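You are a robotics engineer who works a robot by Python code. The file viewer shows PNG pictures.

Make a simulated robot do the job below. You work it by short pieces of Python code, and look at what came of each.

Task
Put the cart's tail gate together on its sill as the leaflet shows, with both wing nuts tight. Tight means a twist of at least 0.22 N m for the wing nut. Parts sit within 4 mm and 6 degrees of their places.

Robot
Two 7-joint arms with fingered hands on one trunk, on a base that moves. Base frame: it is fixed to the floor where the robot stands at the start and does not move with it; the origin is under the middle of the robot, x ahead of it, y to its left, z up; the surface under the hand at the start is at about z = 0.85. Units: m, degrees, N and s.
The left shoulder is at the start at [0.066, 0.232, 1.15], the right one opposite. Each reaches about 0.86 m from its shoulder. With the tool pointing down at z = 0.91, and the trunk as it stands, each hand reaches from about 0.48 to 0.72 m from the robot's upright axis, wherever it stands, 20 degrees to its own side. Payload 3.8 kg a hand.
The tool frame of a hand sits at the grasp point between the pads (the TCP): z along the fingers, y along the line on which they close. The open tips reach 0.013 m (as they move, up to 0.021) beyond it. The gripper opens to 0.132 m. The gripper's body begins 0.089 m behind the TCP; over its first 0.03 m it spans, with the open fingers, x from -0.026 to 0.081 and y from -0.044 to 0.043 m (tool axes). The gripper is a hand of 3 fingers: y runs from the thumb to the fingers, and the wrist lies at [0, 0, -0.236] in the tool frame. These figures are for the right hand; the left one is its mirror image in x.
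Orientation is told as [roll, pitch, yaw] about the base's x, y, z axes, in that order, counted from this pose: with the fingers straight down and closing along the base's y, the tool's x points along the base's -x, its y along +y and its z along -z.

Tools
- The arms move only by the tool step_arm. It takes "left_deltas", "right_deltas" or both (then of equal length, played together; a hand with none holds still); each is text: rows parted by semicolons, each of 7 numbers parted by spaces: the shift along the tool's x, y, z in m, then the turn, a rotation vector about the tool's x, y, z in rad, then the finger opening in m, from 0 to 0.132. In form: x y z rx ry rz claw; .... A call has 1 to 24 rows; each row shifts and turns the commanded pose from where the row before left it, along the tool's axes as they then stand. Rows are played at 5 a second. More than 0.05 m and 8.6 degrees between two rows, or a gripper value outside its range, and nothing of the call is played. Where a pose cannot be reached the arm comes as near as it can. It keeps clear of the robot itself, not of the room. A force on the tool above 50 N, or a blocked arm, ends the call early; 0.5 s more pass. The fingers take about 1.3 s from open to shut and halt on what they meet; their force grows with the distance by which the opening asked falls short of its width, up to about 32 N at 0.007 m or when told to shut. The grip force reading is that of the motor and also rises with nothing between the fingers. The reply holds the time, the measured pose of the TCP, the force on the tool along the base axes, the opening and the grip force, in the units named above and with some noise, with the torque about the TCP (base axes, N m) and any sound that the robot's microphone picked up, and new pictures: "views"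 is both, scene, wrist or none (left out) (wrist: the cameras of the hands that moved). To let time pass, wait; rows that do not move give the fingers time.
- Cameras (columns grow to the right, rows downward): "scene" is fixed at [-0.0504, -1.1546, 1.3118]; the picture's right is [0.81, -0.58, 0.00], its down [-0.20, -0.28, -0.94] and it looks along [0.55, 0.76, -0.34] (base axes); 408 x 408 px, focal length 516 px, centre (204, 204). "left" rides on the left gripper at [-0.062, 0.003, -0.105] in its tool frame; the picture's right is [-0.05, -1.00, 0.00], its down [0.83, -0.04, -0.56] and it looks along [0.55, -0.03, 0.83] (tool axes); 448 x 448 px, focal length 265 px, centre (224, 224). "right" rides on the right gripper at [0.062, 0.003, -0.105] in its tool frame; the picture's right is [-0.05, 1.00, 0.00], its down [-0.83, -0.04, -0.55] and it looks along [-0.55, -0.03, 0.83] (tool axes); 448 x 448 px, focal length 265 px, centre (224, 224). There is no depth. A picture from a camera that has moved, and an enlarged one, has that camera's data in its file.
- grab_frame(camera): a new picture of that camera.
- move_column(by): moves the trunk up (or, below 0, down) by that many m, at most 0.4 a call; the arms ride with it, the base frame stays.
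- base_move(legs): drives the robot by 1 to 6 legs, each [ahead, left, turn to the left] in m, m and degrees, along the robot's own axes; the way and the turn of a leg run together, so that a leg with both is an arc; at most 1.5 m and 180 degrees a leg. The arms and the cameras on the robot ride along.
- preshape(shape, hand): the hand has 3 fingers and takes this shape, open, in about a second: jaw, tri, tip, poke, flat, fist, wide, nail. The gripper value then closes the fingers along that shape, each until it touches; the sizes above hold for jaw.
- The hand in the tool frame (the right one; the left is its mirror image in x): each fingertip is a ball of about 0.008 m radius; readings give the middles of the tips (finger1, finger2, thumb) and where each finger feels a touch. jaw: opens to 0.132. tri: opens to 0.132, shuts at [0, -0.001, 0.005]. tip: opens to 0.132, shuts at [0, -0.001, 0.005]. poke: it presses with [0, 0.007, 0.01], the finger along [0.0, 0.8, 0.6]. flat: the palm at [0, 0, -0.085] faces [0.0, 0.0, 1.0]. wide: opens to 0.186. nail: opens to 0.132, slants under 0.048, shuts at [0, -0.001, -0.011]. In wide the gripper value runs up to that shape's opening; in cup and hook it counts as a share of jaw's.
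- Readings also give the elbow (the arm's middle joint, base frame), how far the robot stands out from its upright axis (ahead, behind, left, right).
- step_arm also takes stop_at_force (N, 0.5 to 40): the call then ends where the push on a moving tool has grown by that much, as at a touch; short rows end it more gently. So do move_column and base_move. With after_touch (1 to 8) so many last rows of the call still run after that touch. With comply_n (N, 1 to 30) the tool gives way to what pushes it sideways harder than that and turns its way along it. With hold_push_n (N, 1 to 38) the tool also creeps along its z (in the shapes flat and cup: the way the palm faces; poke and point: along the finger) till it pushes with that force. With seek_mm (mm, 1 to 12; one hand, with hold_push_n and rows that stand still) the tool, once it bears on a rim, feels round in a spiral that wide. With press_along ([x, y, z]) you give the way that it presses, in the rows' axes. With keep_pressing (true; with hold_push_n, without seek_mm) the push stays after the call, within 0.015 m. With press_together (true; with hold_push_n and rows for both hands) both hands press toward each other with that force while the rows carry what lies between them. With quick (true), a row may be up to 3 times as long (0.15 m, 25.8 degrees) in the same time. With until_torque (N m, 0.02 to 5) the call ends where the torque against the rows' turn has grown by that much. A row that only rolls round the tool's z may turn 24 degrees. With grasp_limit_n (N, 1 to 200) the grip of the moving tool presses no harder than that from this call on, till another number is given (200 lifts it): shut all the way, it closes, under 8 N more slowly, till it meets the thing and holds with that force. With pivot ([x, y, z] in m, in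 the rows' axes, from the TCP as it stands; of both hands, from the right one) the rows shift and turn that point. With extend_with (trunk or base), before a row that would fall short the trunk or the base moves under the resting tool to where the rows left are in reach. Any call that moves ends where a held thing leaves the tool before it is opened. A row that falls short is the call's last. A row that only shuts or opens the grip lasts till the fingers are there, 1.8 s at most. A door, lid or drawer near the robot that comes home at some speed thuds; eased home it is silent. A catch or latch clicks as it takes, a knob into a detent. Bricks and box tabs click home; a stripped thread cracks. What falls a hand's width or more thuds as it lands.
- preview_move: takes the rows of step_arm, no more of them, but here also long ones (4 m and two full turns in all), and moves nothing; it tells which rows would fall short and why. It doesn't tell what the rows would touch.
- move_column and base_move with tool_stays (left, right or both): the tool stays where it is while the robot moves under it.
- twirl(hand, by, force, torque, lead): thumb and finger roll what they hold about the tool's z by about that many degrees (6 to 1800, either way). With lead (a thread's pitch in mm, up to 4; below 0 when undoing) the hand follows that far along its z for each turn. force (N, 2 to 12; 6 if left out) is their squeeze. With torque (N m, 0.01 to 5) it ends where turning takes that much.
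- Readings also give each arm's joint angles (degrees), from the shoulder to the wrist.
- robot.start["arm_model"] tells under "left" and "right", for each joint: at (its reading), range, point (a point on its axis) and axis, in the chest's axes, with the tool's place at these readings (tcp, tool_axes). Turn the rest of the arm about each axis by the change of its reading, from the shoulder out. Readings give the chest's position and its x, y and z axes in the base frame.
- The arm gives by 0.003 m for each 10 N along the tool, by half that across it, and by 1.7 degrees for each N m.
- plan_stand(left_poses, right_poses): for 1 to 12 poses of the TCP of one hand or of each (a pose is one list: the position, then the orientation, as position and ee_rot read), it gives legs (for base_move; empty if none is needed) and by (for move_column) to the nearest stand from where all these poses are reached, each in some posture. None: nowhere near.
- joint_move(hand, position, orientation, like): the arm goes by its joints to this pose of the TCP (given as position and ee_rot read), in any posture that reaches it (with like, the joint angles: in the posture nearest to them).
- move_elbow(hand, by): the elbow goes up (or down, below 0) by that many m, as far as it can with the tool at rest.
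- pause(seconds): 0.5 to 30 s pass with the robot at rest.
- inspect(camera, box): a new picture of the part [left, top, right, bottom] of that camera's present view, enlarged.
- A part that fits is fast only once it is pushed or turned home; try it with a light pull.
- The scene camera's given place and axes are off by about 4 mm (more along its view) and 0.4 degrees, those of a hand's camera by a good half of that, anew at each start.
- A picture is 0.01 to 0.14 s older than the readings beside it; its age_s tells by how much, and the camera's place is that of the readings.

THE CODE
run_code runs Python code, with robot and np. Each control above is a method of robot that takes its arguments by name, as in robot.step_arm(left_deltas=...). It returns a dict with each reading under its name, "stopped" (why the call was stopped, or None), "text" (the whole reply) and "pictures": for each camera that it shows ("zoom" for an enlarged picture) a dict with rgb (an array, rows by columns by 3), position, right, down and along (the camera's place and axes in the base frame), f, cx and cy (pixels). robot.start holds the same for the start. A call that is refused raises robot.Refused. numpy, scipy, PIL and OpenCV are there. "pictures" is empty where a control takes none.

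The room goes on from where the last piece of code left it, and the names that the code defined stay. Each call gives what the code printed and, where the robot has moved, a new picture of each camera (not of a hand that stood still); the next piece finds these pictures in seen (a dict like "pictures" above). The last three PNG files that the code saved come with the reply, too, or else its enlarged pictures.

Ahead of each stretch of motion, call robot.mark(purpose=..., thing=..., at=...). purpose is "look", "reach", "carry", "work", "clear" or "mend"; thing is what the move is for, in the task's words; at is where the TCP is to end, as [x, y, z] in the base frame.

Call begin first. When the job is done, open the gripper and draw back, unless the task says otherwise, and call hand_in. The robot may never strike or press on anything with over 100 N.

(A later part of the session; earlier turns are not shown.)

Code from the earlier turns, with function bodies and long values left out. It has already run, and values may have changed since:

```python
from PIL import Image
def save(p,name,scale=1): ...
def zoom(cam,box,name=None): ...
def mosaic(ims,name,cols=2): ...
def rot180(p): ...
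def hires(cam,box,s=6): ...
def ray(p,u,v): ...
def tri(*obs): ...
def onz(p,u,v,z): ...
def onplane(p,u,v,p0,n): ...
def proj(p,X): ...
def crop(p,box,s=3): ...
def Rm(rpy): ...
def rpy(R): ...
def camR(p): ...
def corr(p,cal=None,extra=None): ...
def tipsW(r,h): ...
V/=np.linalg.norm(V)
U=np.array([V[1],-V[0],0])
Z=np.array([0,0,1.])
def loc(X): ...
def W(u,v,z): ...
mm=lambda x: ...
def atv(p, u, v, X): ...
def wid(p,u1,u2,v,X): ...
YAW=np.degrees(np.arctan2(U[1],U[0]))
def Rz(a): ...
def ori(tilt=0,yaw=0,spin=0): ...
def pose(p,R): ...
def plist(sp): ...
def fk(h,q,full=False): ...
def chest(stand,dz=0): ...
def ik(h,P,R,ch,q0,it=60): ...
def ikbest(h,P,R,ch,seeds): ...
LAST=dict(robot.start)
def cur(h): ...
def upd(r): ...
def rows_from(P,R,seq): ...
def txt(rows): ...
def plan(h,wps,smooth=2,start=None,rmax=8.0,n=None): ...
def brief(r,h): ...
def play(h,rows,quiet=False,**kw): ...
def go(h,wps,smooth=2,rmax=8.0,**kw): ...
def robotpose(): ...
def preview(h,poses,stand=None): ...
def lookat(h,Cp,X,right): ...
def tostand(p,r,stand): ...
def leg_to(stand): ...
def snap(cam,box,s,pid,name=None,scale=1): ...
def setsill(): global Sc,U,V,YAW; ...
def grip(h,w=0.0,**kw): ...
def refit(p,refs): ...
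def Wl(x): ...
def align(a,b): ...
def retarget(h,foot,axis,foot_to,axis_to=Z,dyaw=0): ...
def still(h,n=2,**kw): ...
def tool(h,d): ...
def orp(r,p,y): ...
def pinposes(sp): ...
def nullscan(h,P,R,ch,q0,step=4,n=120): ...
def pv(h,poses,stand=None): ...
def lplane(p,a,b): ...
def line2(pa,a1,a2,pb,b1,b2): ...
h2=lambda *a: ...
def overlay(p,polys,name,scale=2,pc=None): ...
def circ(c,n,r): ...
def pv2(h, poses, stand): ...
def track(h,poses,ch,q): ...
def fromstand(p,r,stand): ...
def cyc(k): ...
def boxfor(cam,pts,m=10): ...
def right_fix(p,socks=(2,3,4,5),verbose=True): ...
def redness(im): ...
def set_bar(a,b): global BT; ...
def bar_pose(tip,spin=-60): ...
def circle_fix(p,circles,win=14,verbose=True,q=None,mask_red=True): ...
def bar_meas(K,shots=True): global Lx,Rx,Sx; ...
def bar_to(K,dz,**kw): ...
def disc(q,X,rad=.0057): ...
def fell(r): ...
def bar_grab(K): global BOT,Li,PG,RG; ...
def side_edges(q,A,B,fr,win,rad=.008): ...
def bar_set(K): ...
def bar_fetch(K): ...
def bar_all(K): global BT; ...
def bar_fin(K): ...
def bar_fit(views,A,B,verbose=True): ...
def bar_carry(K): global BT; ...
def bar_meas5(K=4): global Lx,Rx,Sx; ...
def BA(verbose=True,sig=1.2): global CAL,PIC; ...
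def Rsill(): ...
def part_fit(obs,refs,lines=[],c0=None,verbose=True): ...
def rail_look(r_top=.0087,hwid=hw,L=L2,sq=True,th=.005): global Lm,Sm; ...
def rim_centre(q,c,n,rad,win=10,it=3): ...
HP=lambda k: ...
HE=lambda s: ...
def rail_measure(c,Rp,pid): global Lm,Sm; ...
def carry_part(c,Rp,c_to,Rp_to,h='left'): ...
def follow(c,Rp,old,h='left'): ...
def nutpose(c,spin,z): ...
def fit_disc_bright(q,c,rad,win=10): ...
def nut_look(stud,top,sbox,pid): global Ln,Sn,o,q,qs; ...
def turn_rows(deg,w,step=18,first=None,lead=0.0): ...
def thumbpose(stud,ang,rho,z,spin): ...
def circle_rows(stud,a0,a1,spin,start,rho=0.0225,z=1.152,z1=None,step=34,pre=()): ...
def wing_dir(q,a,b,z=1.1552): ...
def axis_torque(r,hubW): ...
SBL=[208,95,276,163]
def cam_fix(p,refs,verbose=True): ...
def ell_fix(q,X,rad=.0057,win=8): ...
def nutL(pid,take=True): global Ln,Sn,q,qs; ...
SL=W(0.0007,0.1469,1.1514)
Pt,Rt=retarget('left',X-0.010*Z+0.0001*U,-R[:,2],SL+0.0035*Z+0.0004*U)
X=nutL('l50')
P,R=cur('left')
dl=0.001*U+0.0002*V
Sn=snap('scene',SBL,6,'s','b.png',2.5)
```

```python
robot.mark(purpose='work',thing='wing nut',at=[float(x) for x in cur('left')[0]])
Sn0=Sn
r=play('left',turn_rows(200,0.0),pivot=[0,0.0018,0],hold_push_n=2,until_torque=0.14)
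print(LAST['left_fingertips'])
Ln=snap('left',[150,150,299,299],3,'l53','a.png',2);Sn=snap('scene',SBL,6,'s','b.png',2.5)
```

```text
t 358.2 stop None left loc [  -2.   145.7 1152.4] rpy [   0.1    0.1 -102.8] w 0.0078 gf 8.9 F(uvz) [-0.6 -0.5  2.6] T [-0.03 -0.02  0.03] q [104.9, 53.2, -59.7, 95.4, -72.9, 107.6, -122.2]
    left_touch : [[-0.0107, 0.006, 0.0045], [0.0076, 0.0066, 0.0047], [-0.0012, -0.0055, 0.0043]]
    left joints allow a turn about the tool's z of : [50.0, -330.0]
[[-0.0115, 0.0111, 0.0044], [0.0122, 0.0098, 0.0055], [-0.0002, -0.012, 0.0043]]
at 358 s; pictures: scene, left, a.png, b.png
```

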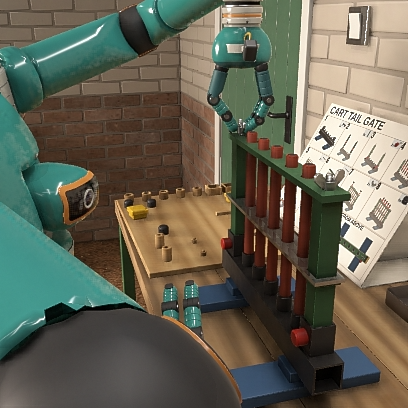

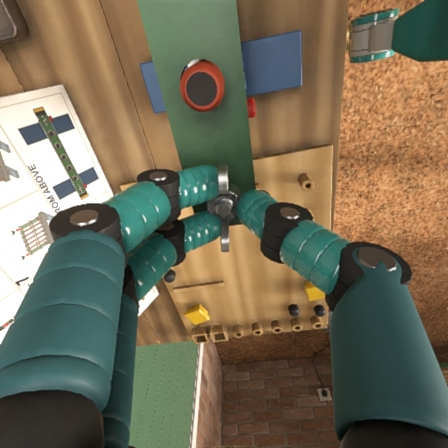

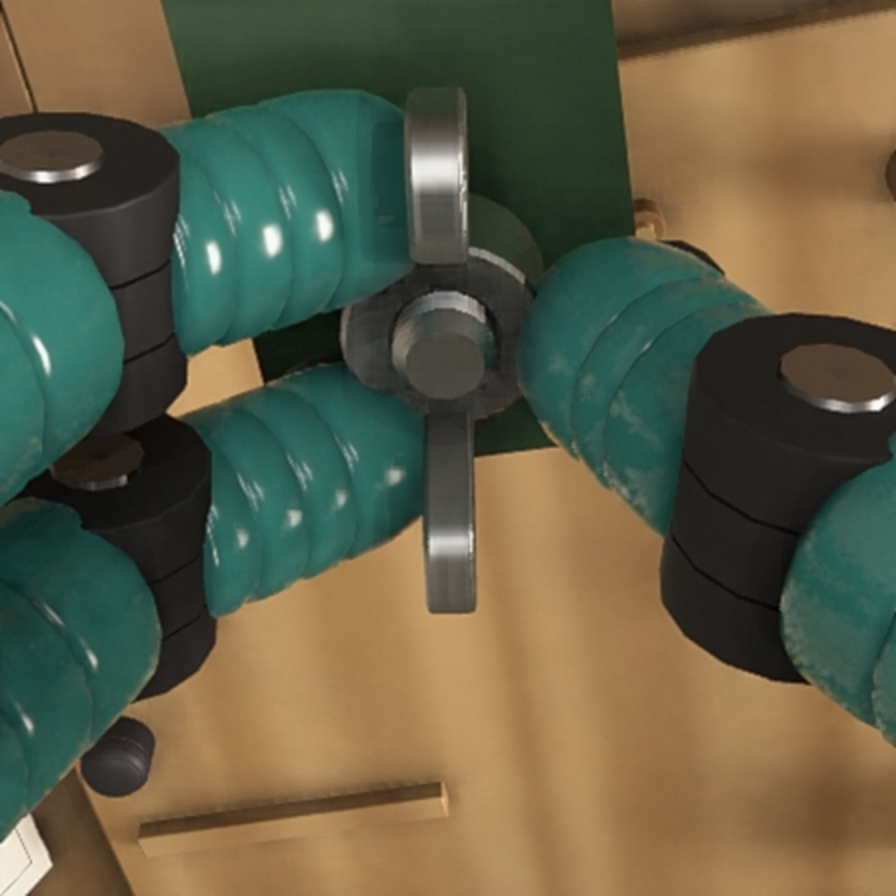

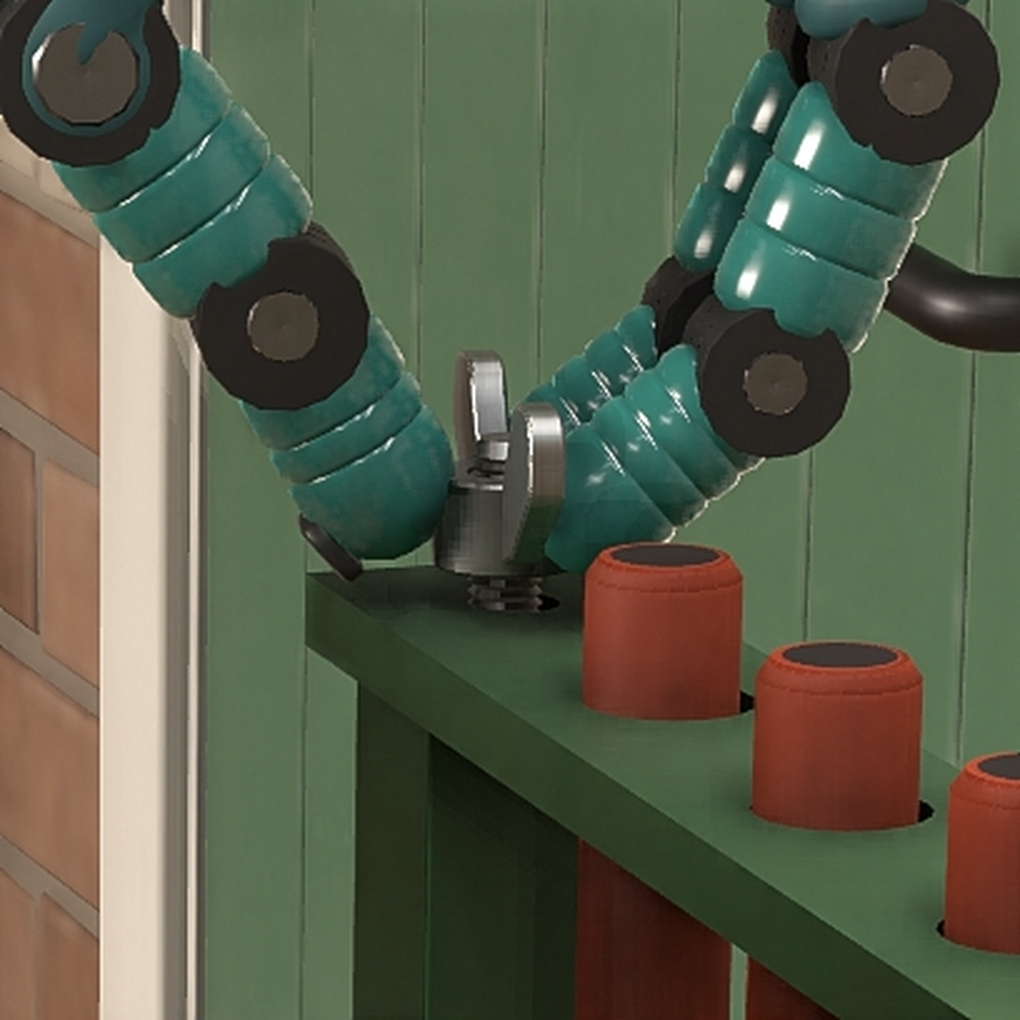

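```python
SLa=W(0.0,0.1455,1.1514)
def thumbpose_w(stud,ang,rho,z,spin,w):
    R=ori(0,0,spin);p=np.array([stud[0],stud[1],z])+rho*(np.cos(np.radians(ang))*U+np.sin(np.radians(ang))*V)
    return p-R@np.array([0,-(w/2+0.009),0.0045]),R,w
def circ_seq(stud,a0,a1,s0,s1,z0,z1,n,rho=0.0222):
    w=np.ones(n);w[0]=.5;w[-1]=.5;cs=np.cumsum(w)/w.sum()
    return [thumbpose_w(stud,a0+(a1-a0)*f,rho-(0.0007*(k-n+3) if k>=n-2 else 0),z0+(z1-z0)*f,s0+(s1-s0)*f,0.08) for k,f in enumerate(cs)]
P,R=cur('left');start=(P-0.001*Z,R)
seq=[(P-0.0005*Z,R,0.022),thumbpose_w(SLa,167,.0215,1.150,-102.8,.042),thumbpose_w(SLa,167,.0215,1.1525,-102.8,.062),thumbpose_w(SLa,163,.0215,1.1535,-102,.08)]
seq+=circ_seq(SLa,163,163-640,-102,-35,1.1535,1.152,20)
rows=rows_from(*start,seq);print(len(rows),max(np.linalg.norm(r_[:3]) for r_ in rows),pv('left',[(p,r_) for p,r_,_ in seq]))
r=play('left',rows);CMD=seq[-1][:2]
tp=tipsW(LAST,'left')[2];d=loc(tp)-loc(SLa);print('thumb',mm(d),np.degrees(np.arctan2(d[1],d[0])))
Ln=snap('left',[150,75,448,373],3,'l54','a.png',1);Sn=snap('scene',SBL,6,'s','b.png',2.5)
```

```text
24 0.015771289777969825 every row is in reach
t 364.3 stop None left loc [  19.6  166.5 1155.2] rpy [  0.1   0.  -34.7] w 0.0805 gf 0.0 F(uvz) [ 2.  -0.4 -0.8] T [ 0.05 -0.03  0.09] q [114.8, 57.7, -76.5, 91.2, -66.5, 99.2, -63.3]
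    left_touch : [None, None, [0.0079, -0.0492, 0.0022]]
    left joints allow a turn about the tool's z of : [110.0, -260.0]
thumb [ -9.9 -20.9  -1.1] -115.30818810536451
at 364 s; pictures: scene, left, a.png, b.png
```

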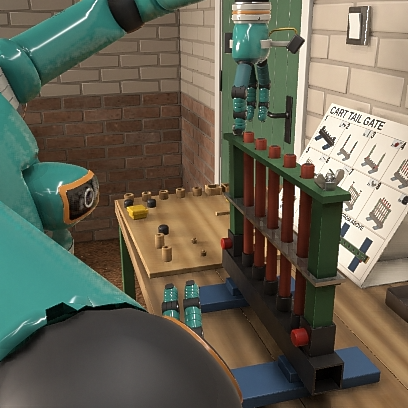

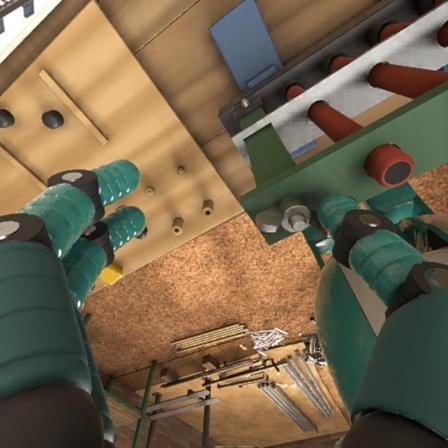

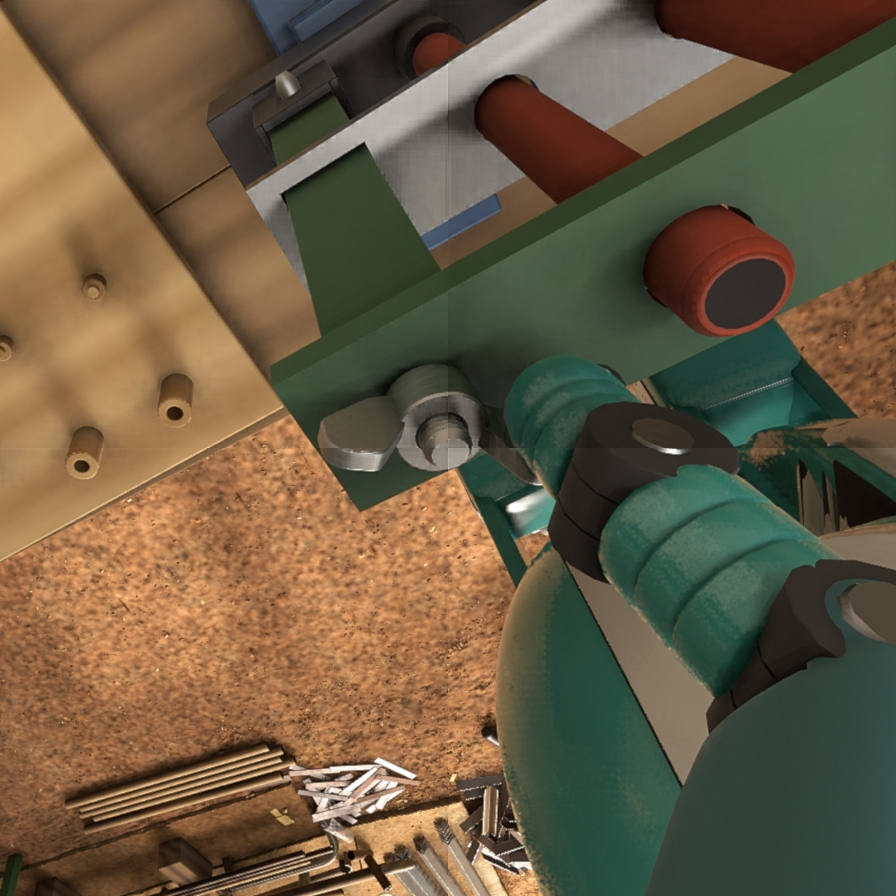

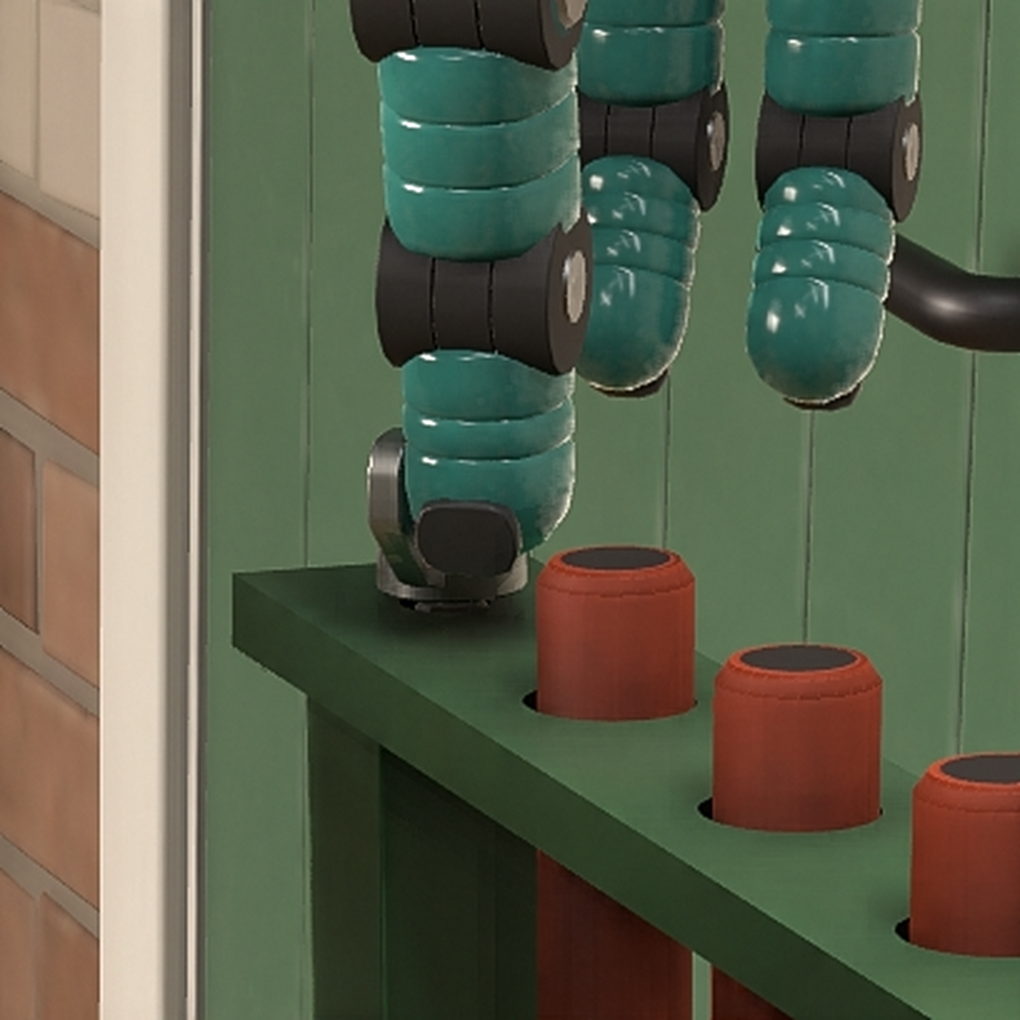

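```python
seq=circ_seq(SLa,163-640,163-640-440,-35,15,1.1525,1.1515,14)
rows=rows_from(*CMD,seq)
r=play('left',rows);CMD=seq[-1][:2]
tp=tipsW(LAST,'left')[2];d=loc(tp)-loc(SLa);print('thumb',mm(d),np.degrees(np.arctan2(d[1],d[0])))
Ln=snap('left',[150,75,448,373],3,'l55','a.png',1);Sn=snap('scene',SBL,6,'s');Image.fromarray(crop(Sn,(120,130,300,280),6)).save('b.png')
```

```text
t 367.7 stop None left loc [ -31.8  199.4 1154.9] rpy [-0.2 -0.  14.8] w 0.0818 gf 0.1 F(uvz) [-0.5 -1.9 -0.7] T [-0.03  0.02 -0.05] q [119.0, 68.4, -80.9, 105.3, -61.4, 95.2, -11.0]
    left_touch : [None, None, [-0.0056, -0.0471, 0.0027]]
    left joints allow a turn about the tool's z of : [170.0, -210.0]
thumb [-19.1   4.3  -1.1] 167.2621146135715
at 368 s; pictures: scene, left, a.png, b.png
```

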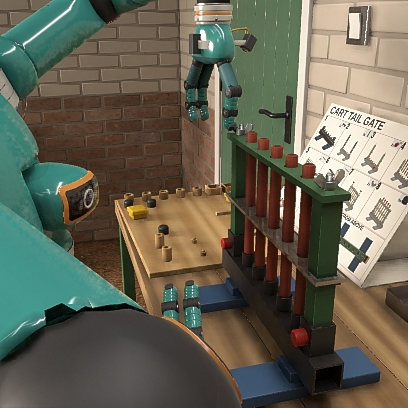

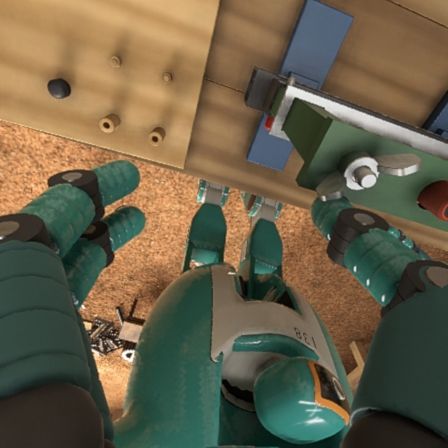

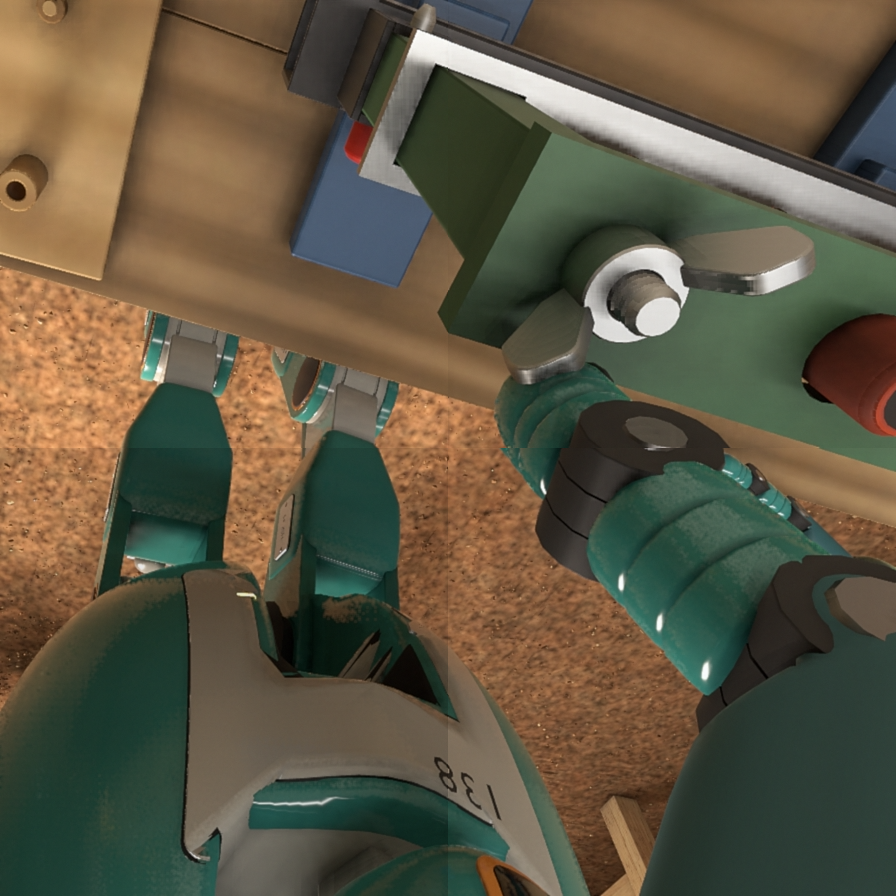

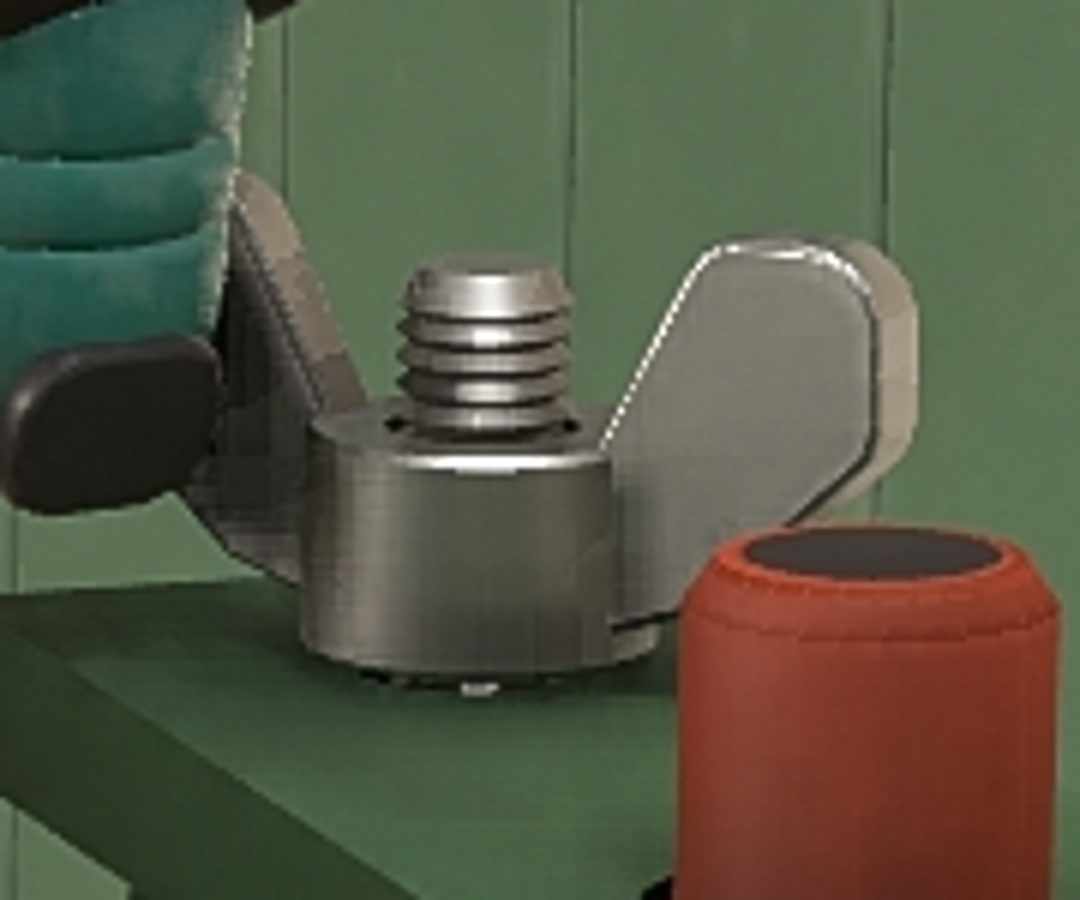

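```python
q=corr(Ln);a=onz(q,543,372,1.1568);b=onz(q,775,275,1.1568);d=loc(a)-loc(b);w0=np.degrees(np.arctan2(d[1],d[0]));print('wing',w0)
A0=163-640-440;A1=A0-320
seq=circ_seq(SLa,A0,A1,15,70,1.1515,1.151,11)
seq+=[thumbpose_w(SLa,A1+8,.023,1.156,72,.08),thumbpose_w(SLa,A1+12,.024,1.167,75,.08),thumbpose_w(SLa,A1+12,.023,1.176,80,.075)]
rows=rows_from(*CMD,seq)
r=play('left',rows);CMD=seq[-1][:2]
Ln=snap('left',[150,75,448,373],3,'l56','a.png',1);Sn=snap('scene',SBL,6,'s');Image.fromarray(crop(Sn,(120,130,300,280),6)).save('b.png')
```

```text
wing 135.7731116172637
t 371.4 stop None left loc [ -63.6  140.8 1178.8] rpy [ 0.  0. 80.] w 0.0742 gf 0.1 F(uvz) [ 0.6 -1.1 -0.1] T [-0.01  0.01  0.04] q [131.9, 62.1, -89.2, 106.1, -53.3, 90.3, 60.4]
    left joints allow a turn about the tool's z of : [240.0, -140.0]
at 371 s; pictures: scene, left, a.png, b.png
```

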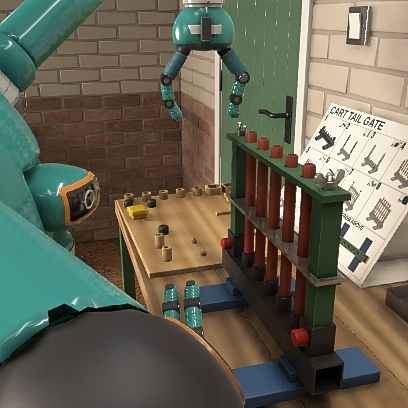

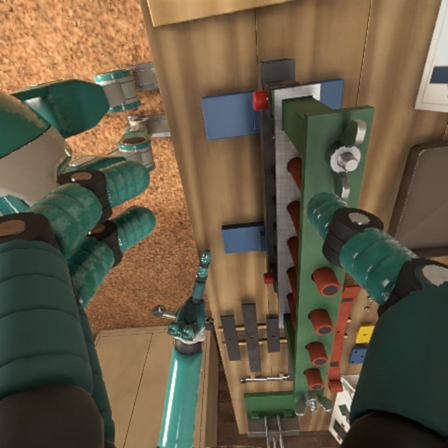

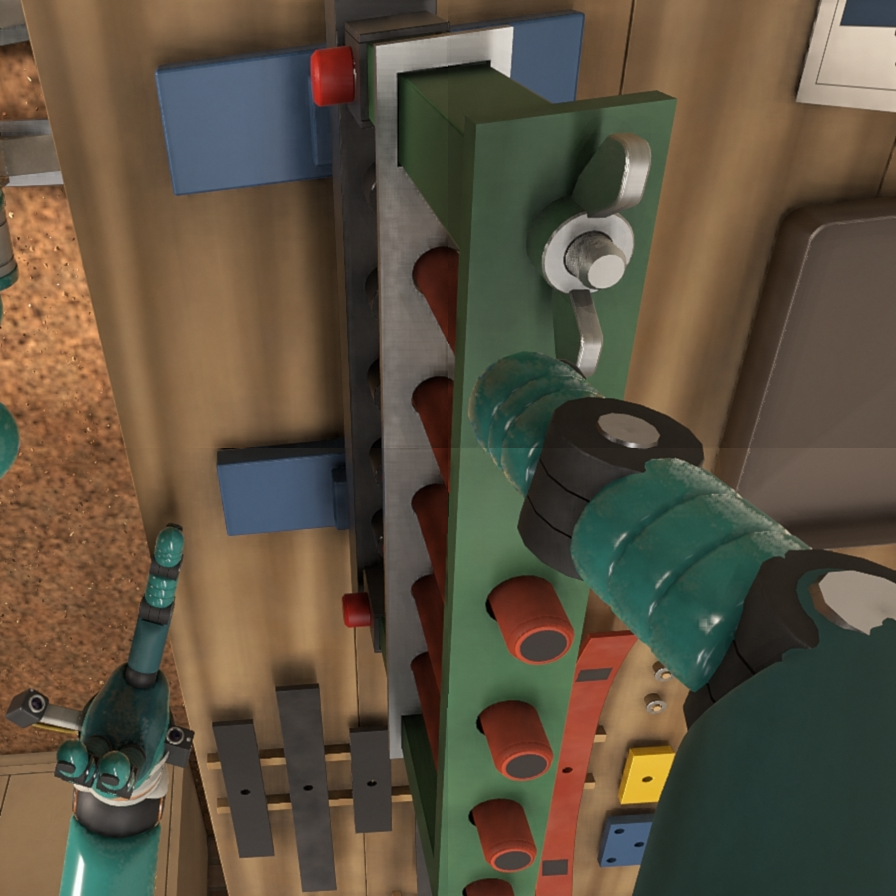

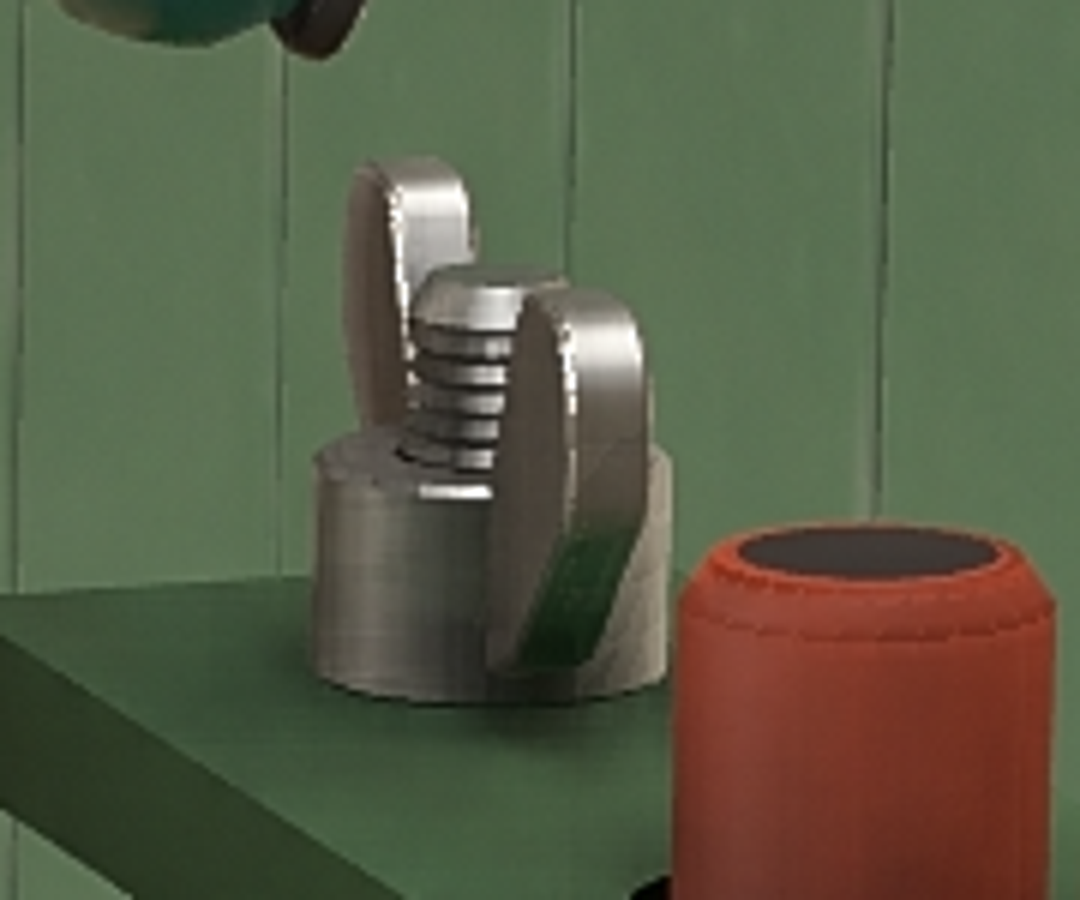

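```python
q=corr(Ln);a=onz(q,592,352,1.1558);b=onz(q,634,172,1.1558);d=loc(b)-loc(a);w0=np.degrees(np.arctan2(d[1],d[0]));print('wing',w0, mm(loc(onz(q,606,270,1.1514))))
A=165
seq=[thumbpose_w(SLa,195,.022,1.172,84,.08),thumbpose_w(SLa,175,.021,1.163,88,.08),thumbpose_w(SLa,158,.0205,1.154,92,.08),thumbpose_w(SLa,140,.0205,1.151,95,.08)]
seq+=[thumbpose_w(SLa,a_,.0205,1.151,s_,.08) for a_,s_ in [(118,98),(94,101),(70,104),(48,107),(35,109),(33,110)]]
seq+=[thumbpose_w(SLa,42,.022,1.156,112,.08),thumbpose_w(SLa,46,.023,1.167,115,.08),thumbpose_w(SLa,46,.023,1.177,120,.075)]
def forkpose(stud,spin,z,O=(-0.005,0.0005)):
    R=ori(0,0,spin);return np.array([stud[0],stud[1],z])-R@np.array([O[0],O[1],0]),R
Pf,Rf=forkpose(SLa,157,1.179);p0,r0_,_=seq[-1]
for f,w_ in [(.15,.06),(.4,.045),(.65,.03),(.88,.022),(1,.021)]: seq.append((p0+(Pf-p0)*f,ori(0,0,120+37*min(1,f*0.5+0.5*[.15,.4,.65,.88,1].index(f)/4+0.04) if f<1 else 157),w_))
rows=rows_from(*CMD,seq);print([round(np.degrees(r_[5]),1) for r_ in rows])
```

```text
wing 85.6589209162351 [   0.8  142.9 1151.4]
[np.float64(-4.0), np.float64(-4.0), np.float64(-4.0), np.float64(-3.0), np.float64(-3.0), np.float64(-3.0), np.float64(-3.0), np.float64(-3.0), np.float64(-2.0), np.float64(-1.0), np.float64(-2.0), np.float64(-3.0), np.float64(-5.0), np.float64(-4.3), np.float64(-9.2), np.float64(-9.3), np.float64(-8.9), np.float64(-5.4)]
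at 371 s; pictures: none, as the robot has not moved
```

```python
SLa=W(0.0003,0.1447,1.1514)
seq=[thumbpose_w(SLa,195,.022,1.172,84,.08),thumbpose_w(SLa,175,.021,1.163,88,.08),thumbpose_w(SLa,158,.0205,1.154,92,.08),thumbpose_w(SLa,140,.0205,1.151,95,.08)]
seq+=[thumbpose_w(SLa,a_,.0205,1.151,s_,.08) for a_,s_ in [(118,98),(94,101),(70,104),(48,107),(35,109),(33,110)]]
seq+=[thumbpose_w(SLa,42,.022,1.156,112,.08),thumbpose_w(SLa,46,.023,1.167,115,.08),thumbpose_w(SLa,46,.023,1.177,121,.075)]
Pf,Rf=forkpose(SLa,157,1.179);p0,r0_,_=seq[-1]
for f,w_,s_ in [(.15,.06,129),(.4,.045,137),(.65,.03,145),(.88,.022,152),(1,.021,157)]: seq.append((p0+(Pf-p0)*f,ori(0,0,s_),w_))
rows=rows_from(*CMD,seq)
r=play('left',rows);CMD=seq[-1][:2]
Ln=snap('left',[150,100,299,249],3,'l57','a.png',2);Sn=snap('scene',SBL,6,'s');Image.fromarray(crop(Sn,(120,130,300,280),6)).save('b.png')
```

```text
t 375.5 stop None left loc [   5.   142.2 1177.6] rpy [  0.2  -0.3 157.2] w 0.0237 gf 1.6 F(uvz) [-1.3 -0.7  0.7] T [-0.02 -0.02 -0.01] q [135.6, 55.4, -102.9, 90.3, -50.5, 87.1, 122.9]
    left joints allow a turn about the tool's z of : [310.0, -70.0]
at 375 s; pictures: scene, left, a.png, b.png
```

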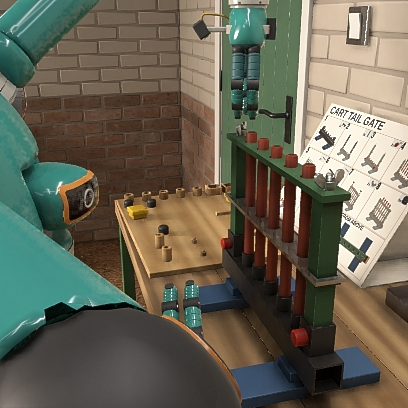

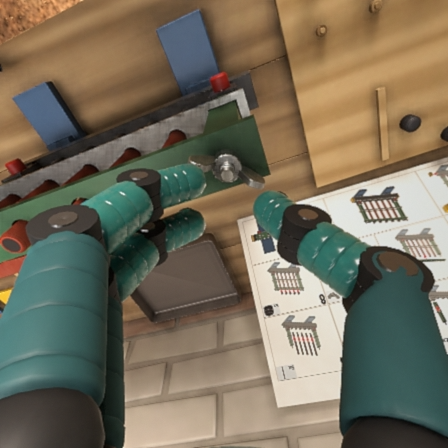

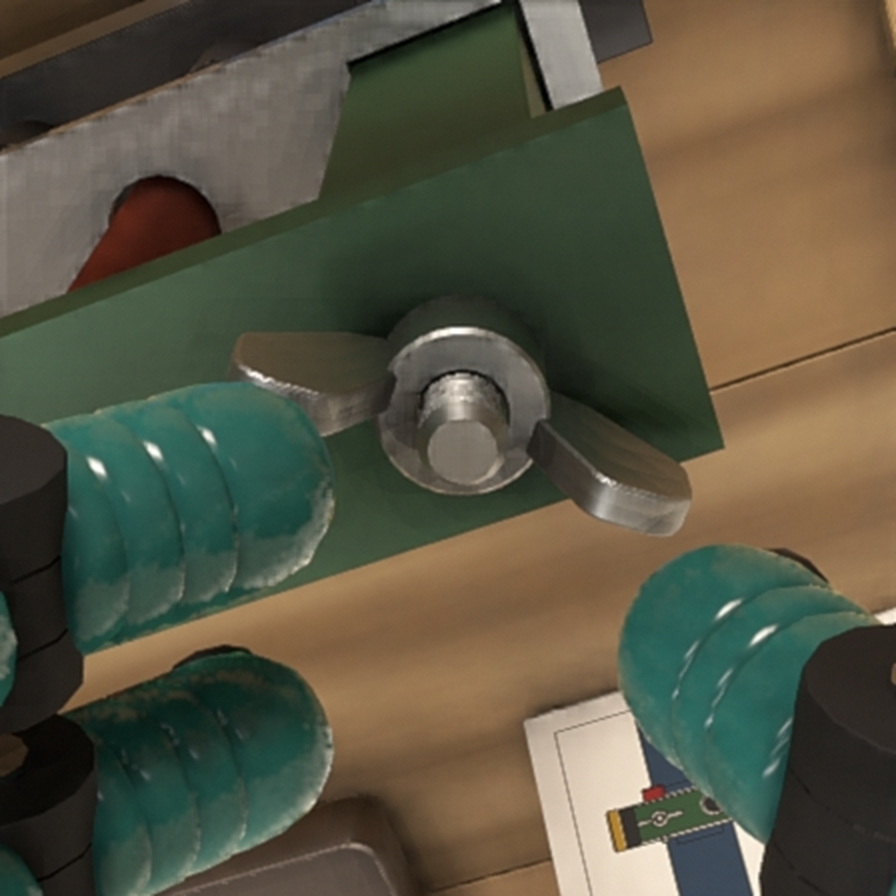

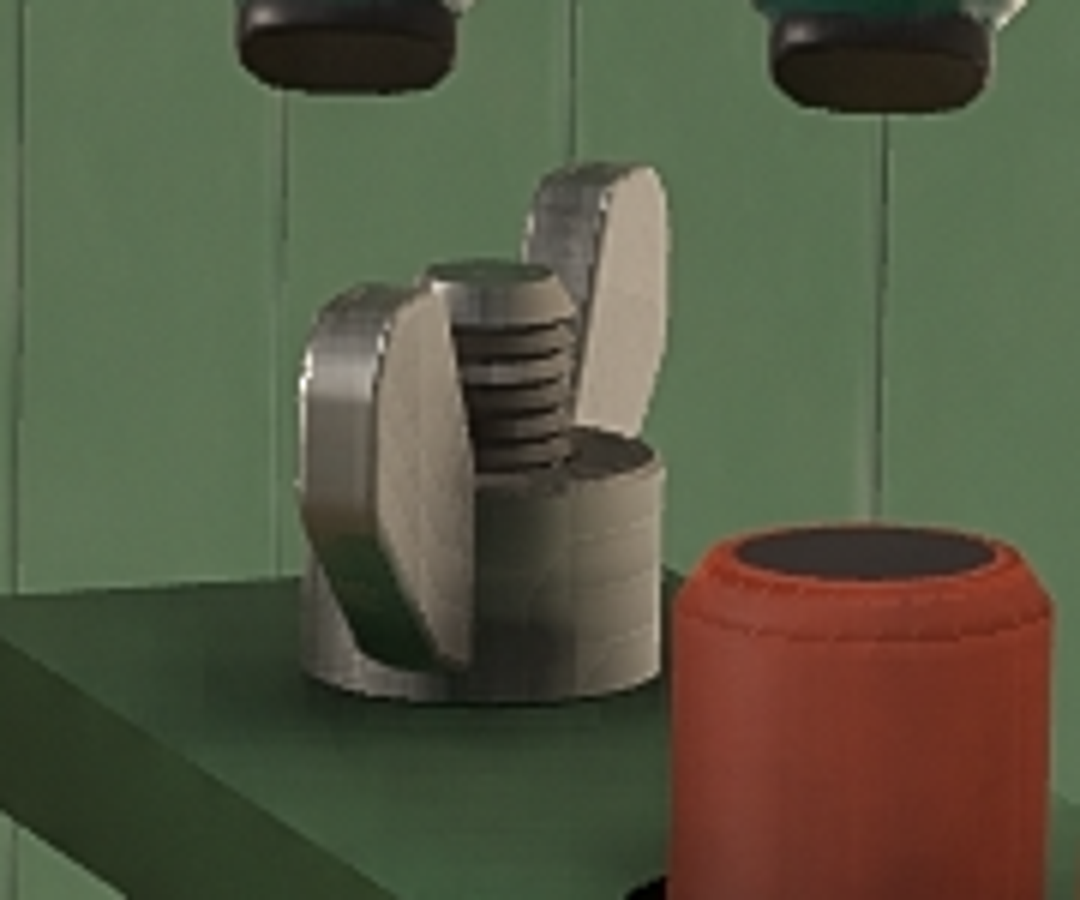

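```python
q=corr(Ln);a=onz(q,282/2,385/2,1.1553);b=onz(q,640/2,510/2,1.1553);d=loc(b)-loc(a);w0=np.degrees(np.arctan2(d[1],d[0]));st=onz(q,462/2,451/2,1.1514);print('wing',w0,'stud',mm(loc(st)),mm(loc(onz(q,464/2,410/2,1.1432))))
S_=w0+180-24
Pf,Rf=forkpose(st,S_,1.1535)
robot.mark(purpose='reach',thing='wing nut',at=[float(x) for x in Pf])
wps=[(Pf+0.021*Z,Rf,0.021,0.01),(Pf+0.008*Z,Rf,0.02,0.006),(Pf,Rf,0.02,0.004)]
rows,seq=plan('left',wps,smooth=1,rmax=8.3);print(len(rows),pv('left',[(p,r_) for p,r_,_ in seq]))
r=play('left',rows,stop_at_force=3)
Ln=snap('left',[150,150,299,299],3,'l58','a.png',2);Sn=snap('scene',SBL,6,'s','b.png',2.5)
```

```text
wing 49.67306703912152 stud [   1.4  145.2 1151.4] [   1.1  145.6 1143.2]
12 every row is in reach
t 378.2 stop None left loc [   7.3  149.  1152.9] rpy [  -0.1    0.3 -154.3] w 0.0204 gf 0.0 F(uvz) [-0.4  0.4  0.9] T [-0.05  0.02  0.04] q [139.0, 54.4, -113.0, 93.0, -47.6, 79.5, 168.2]
    left joints allow a turn about the tool's z of : [350.0, -20.0]
at 378 s; pictures: scene, left, a.png, b.png
```

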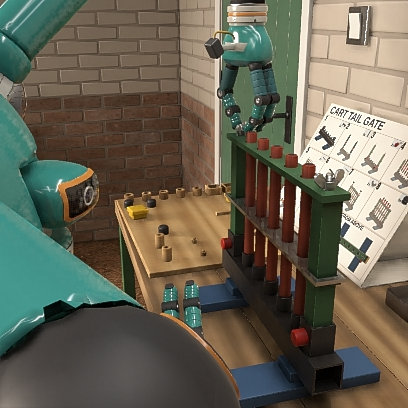

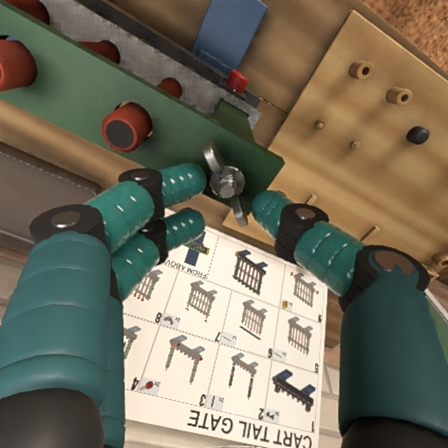

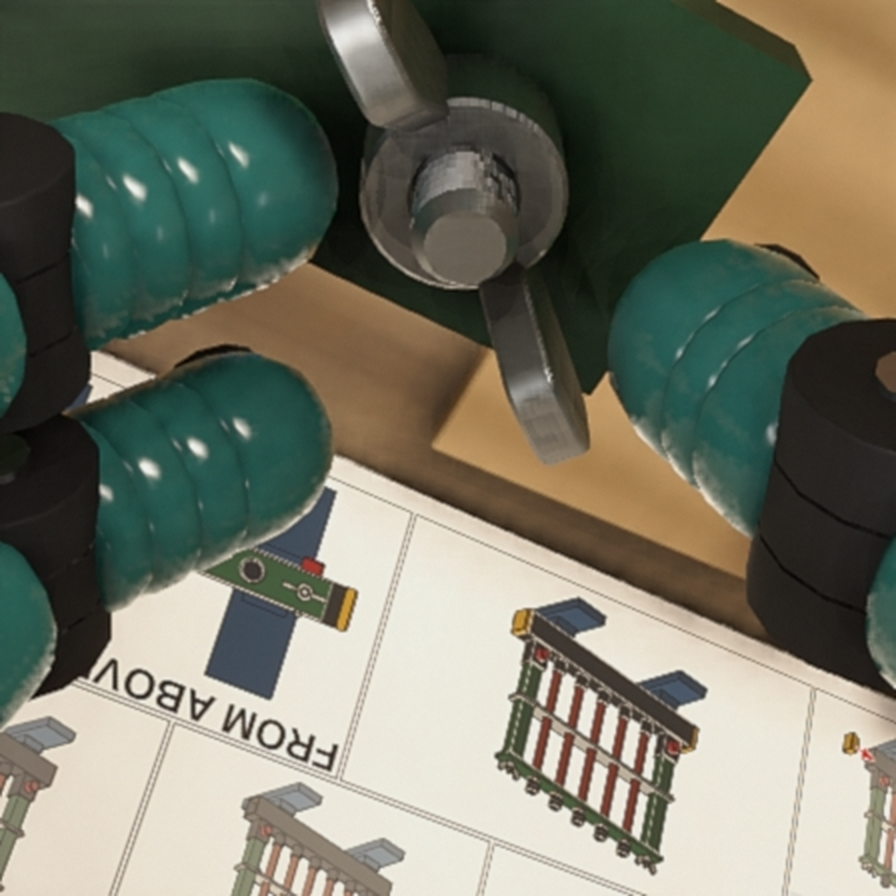

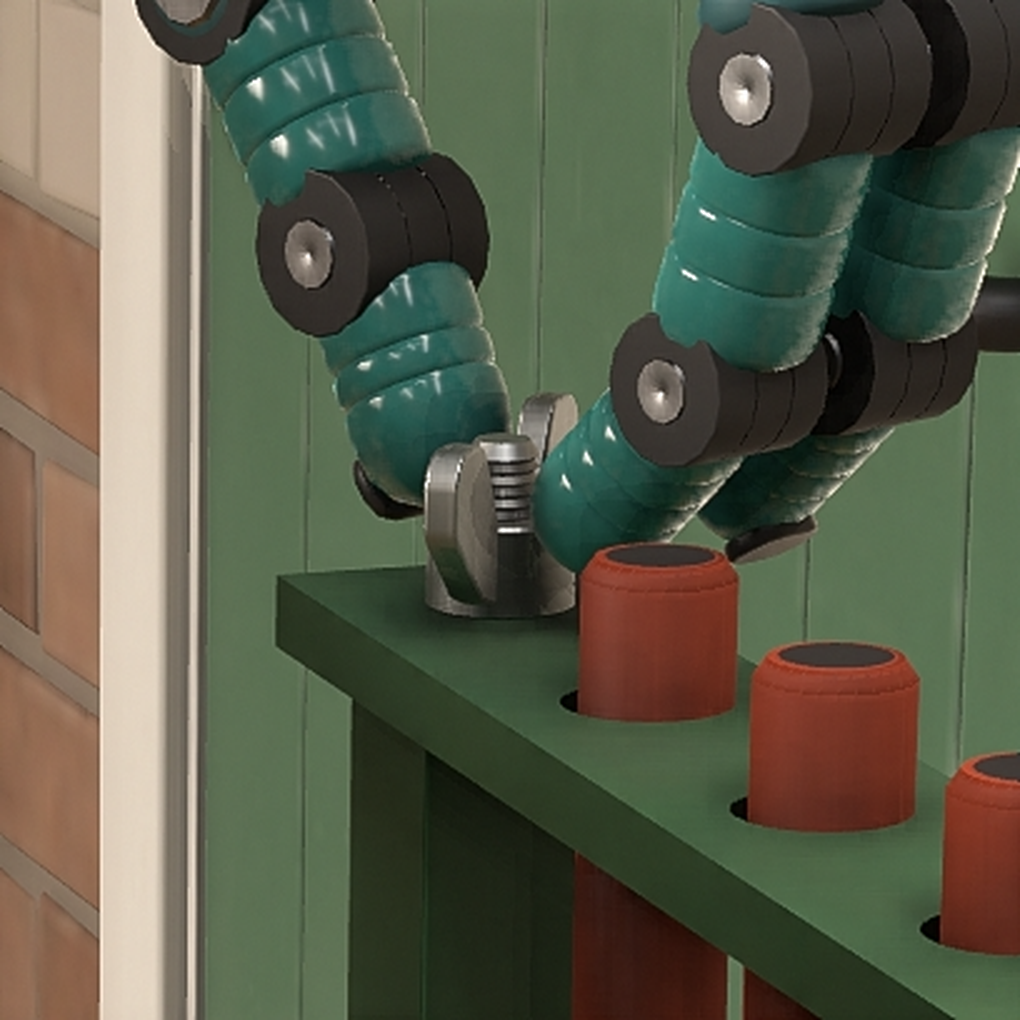

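```python
q=corr(Ln);P,R=cur('left')
for z in (1.1432,1.145,1.147):
    hub=onz(q,464/2,192/2,z);print(z,mm(loc(hub)),mm(R.T@(hub-P)),'d',mm(np.linalg.norm(onz(q,360/2,190/2,z)-onz(q,568/2,194/2,z))))
hub=onz(q,464/2,192/2,1.1435)
a=onz(q,352/2,40/2,1.1555);b=onz(q,552/2,430/2,1.1555);e=R.T@(b-a);print('e',np.degrees(np.arctan2(e[1],e[0])))
qs=corr(Sn);tp=tipsW(LAST,'left')
overlay(Sn,[(circ(hub,Z,.008),(255,0,0))]+[(circ(t,qs['along'],.0085),(255,255,0)) for t in tp],'b.png',2.5,qs);pass
```

```text
1.1432 [  -1.2  144.4 1143.2] [-9.7  0.5  9.6] d 15.9
1.145 [  -1.9  144.  1145. ] [-10.6   0.5   7.8] d 15.6
1.147 [  -2.8  143.5 1147. ] [-11.5   0.6   5.8] d 15.3
e -27.72082865054501
at 378 s; pictures: b.png
```

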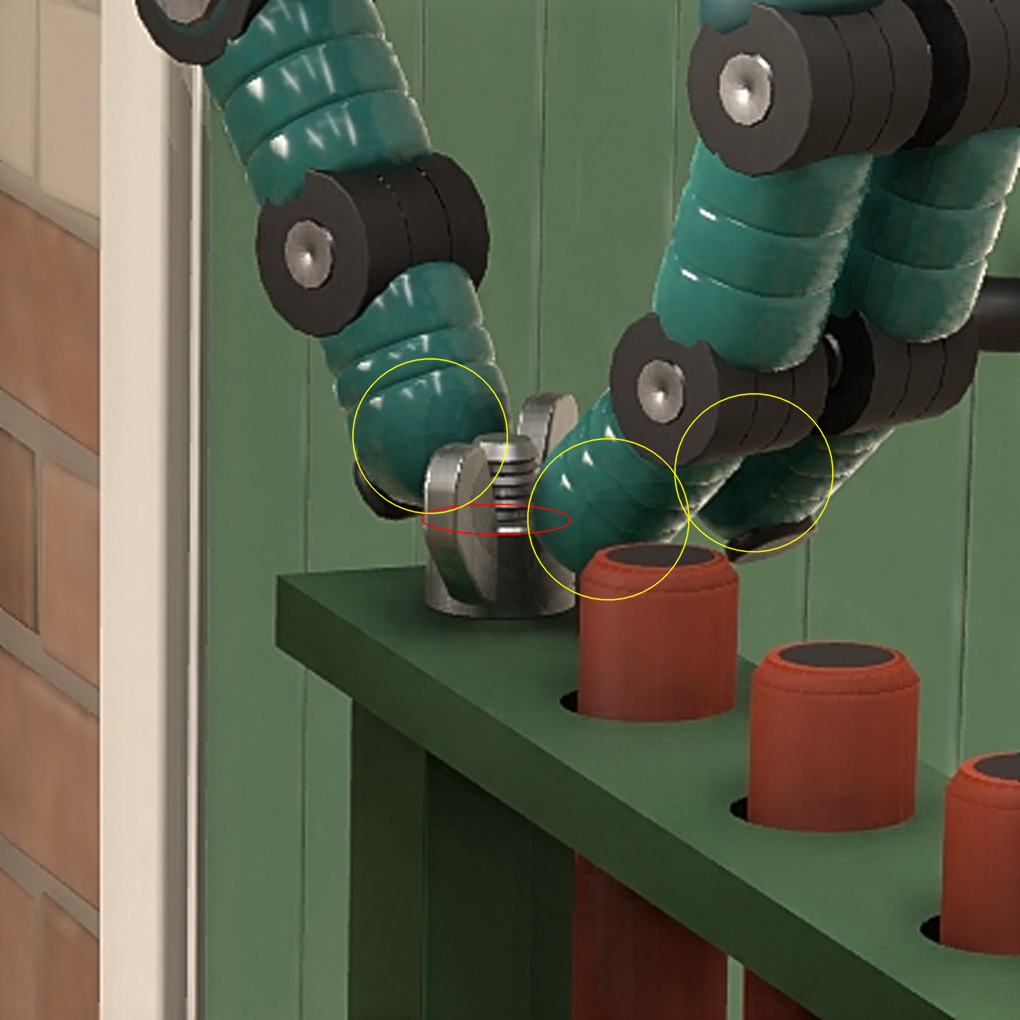

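```python
robot.mark(purpose='work',thing='wing nut',at=[float(x) for x in cur('left')[0]])
s0=rpy(Rz(-YAW)@R)[2]
rows=[[-0.002,0,0,0,0,0,0.02],[-0.002,0,0,0,0,np.radians(2),0.014]]+[[0,0,0,0,0,np.radians(a),0.014] for a in [3]+[4]*21]
r=play('left',rows,pivot=[-0.005,0.0005,0],until_torque=0.30)
print('turned',(s0-rpy(Rz(-YAW)@cur('left')[1])[2])%360,LAST['left_fingertips'])
print('about the stud',axis_torque(r,hub))
Ln=snap('left',[150,150,299,299],3,'l59','a.png',2);Sn=snap('scene',SBL,6,'s','b.png',2.5)
```

```text
t 382.4 stop stopped in row 12 (left hand): the torque grew by the amount asked; the commanded pose is now the measured one left loc [   5.4  146.1 1153.2] rpy [ -0.1   0.4 170.9] w 0.014 gf 4.8 F(uvz) [ 0.8 -0.   1.3] T [ 0.03 -0.02  0.23] q [134.5, 55.7, -105.5, 93.7, -51.6, 82.5, 137.3]
    left_touch : [[-0.0158, 0.0127, 0.0058], None, [0.0049, -0.011, 0.004]]
    left joints allow a turn about the tool's z of : [320.0, -60.0]
    stopped in row 12 (left hand) : the torque grew by the amount asked; the commanded pose is now the measured one
turned 34.80000000000007 [[-0.0119, 0.017, 0.0066], [0.0118, 0.0129, 0.0039], [-0.0002, -0.0164, 0.0042]]
about the stud 0.22841626847744512
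at 382 s; pictures: scene, left, a.png, b.png
```

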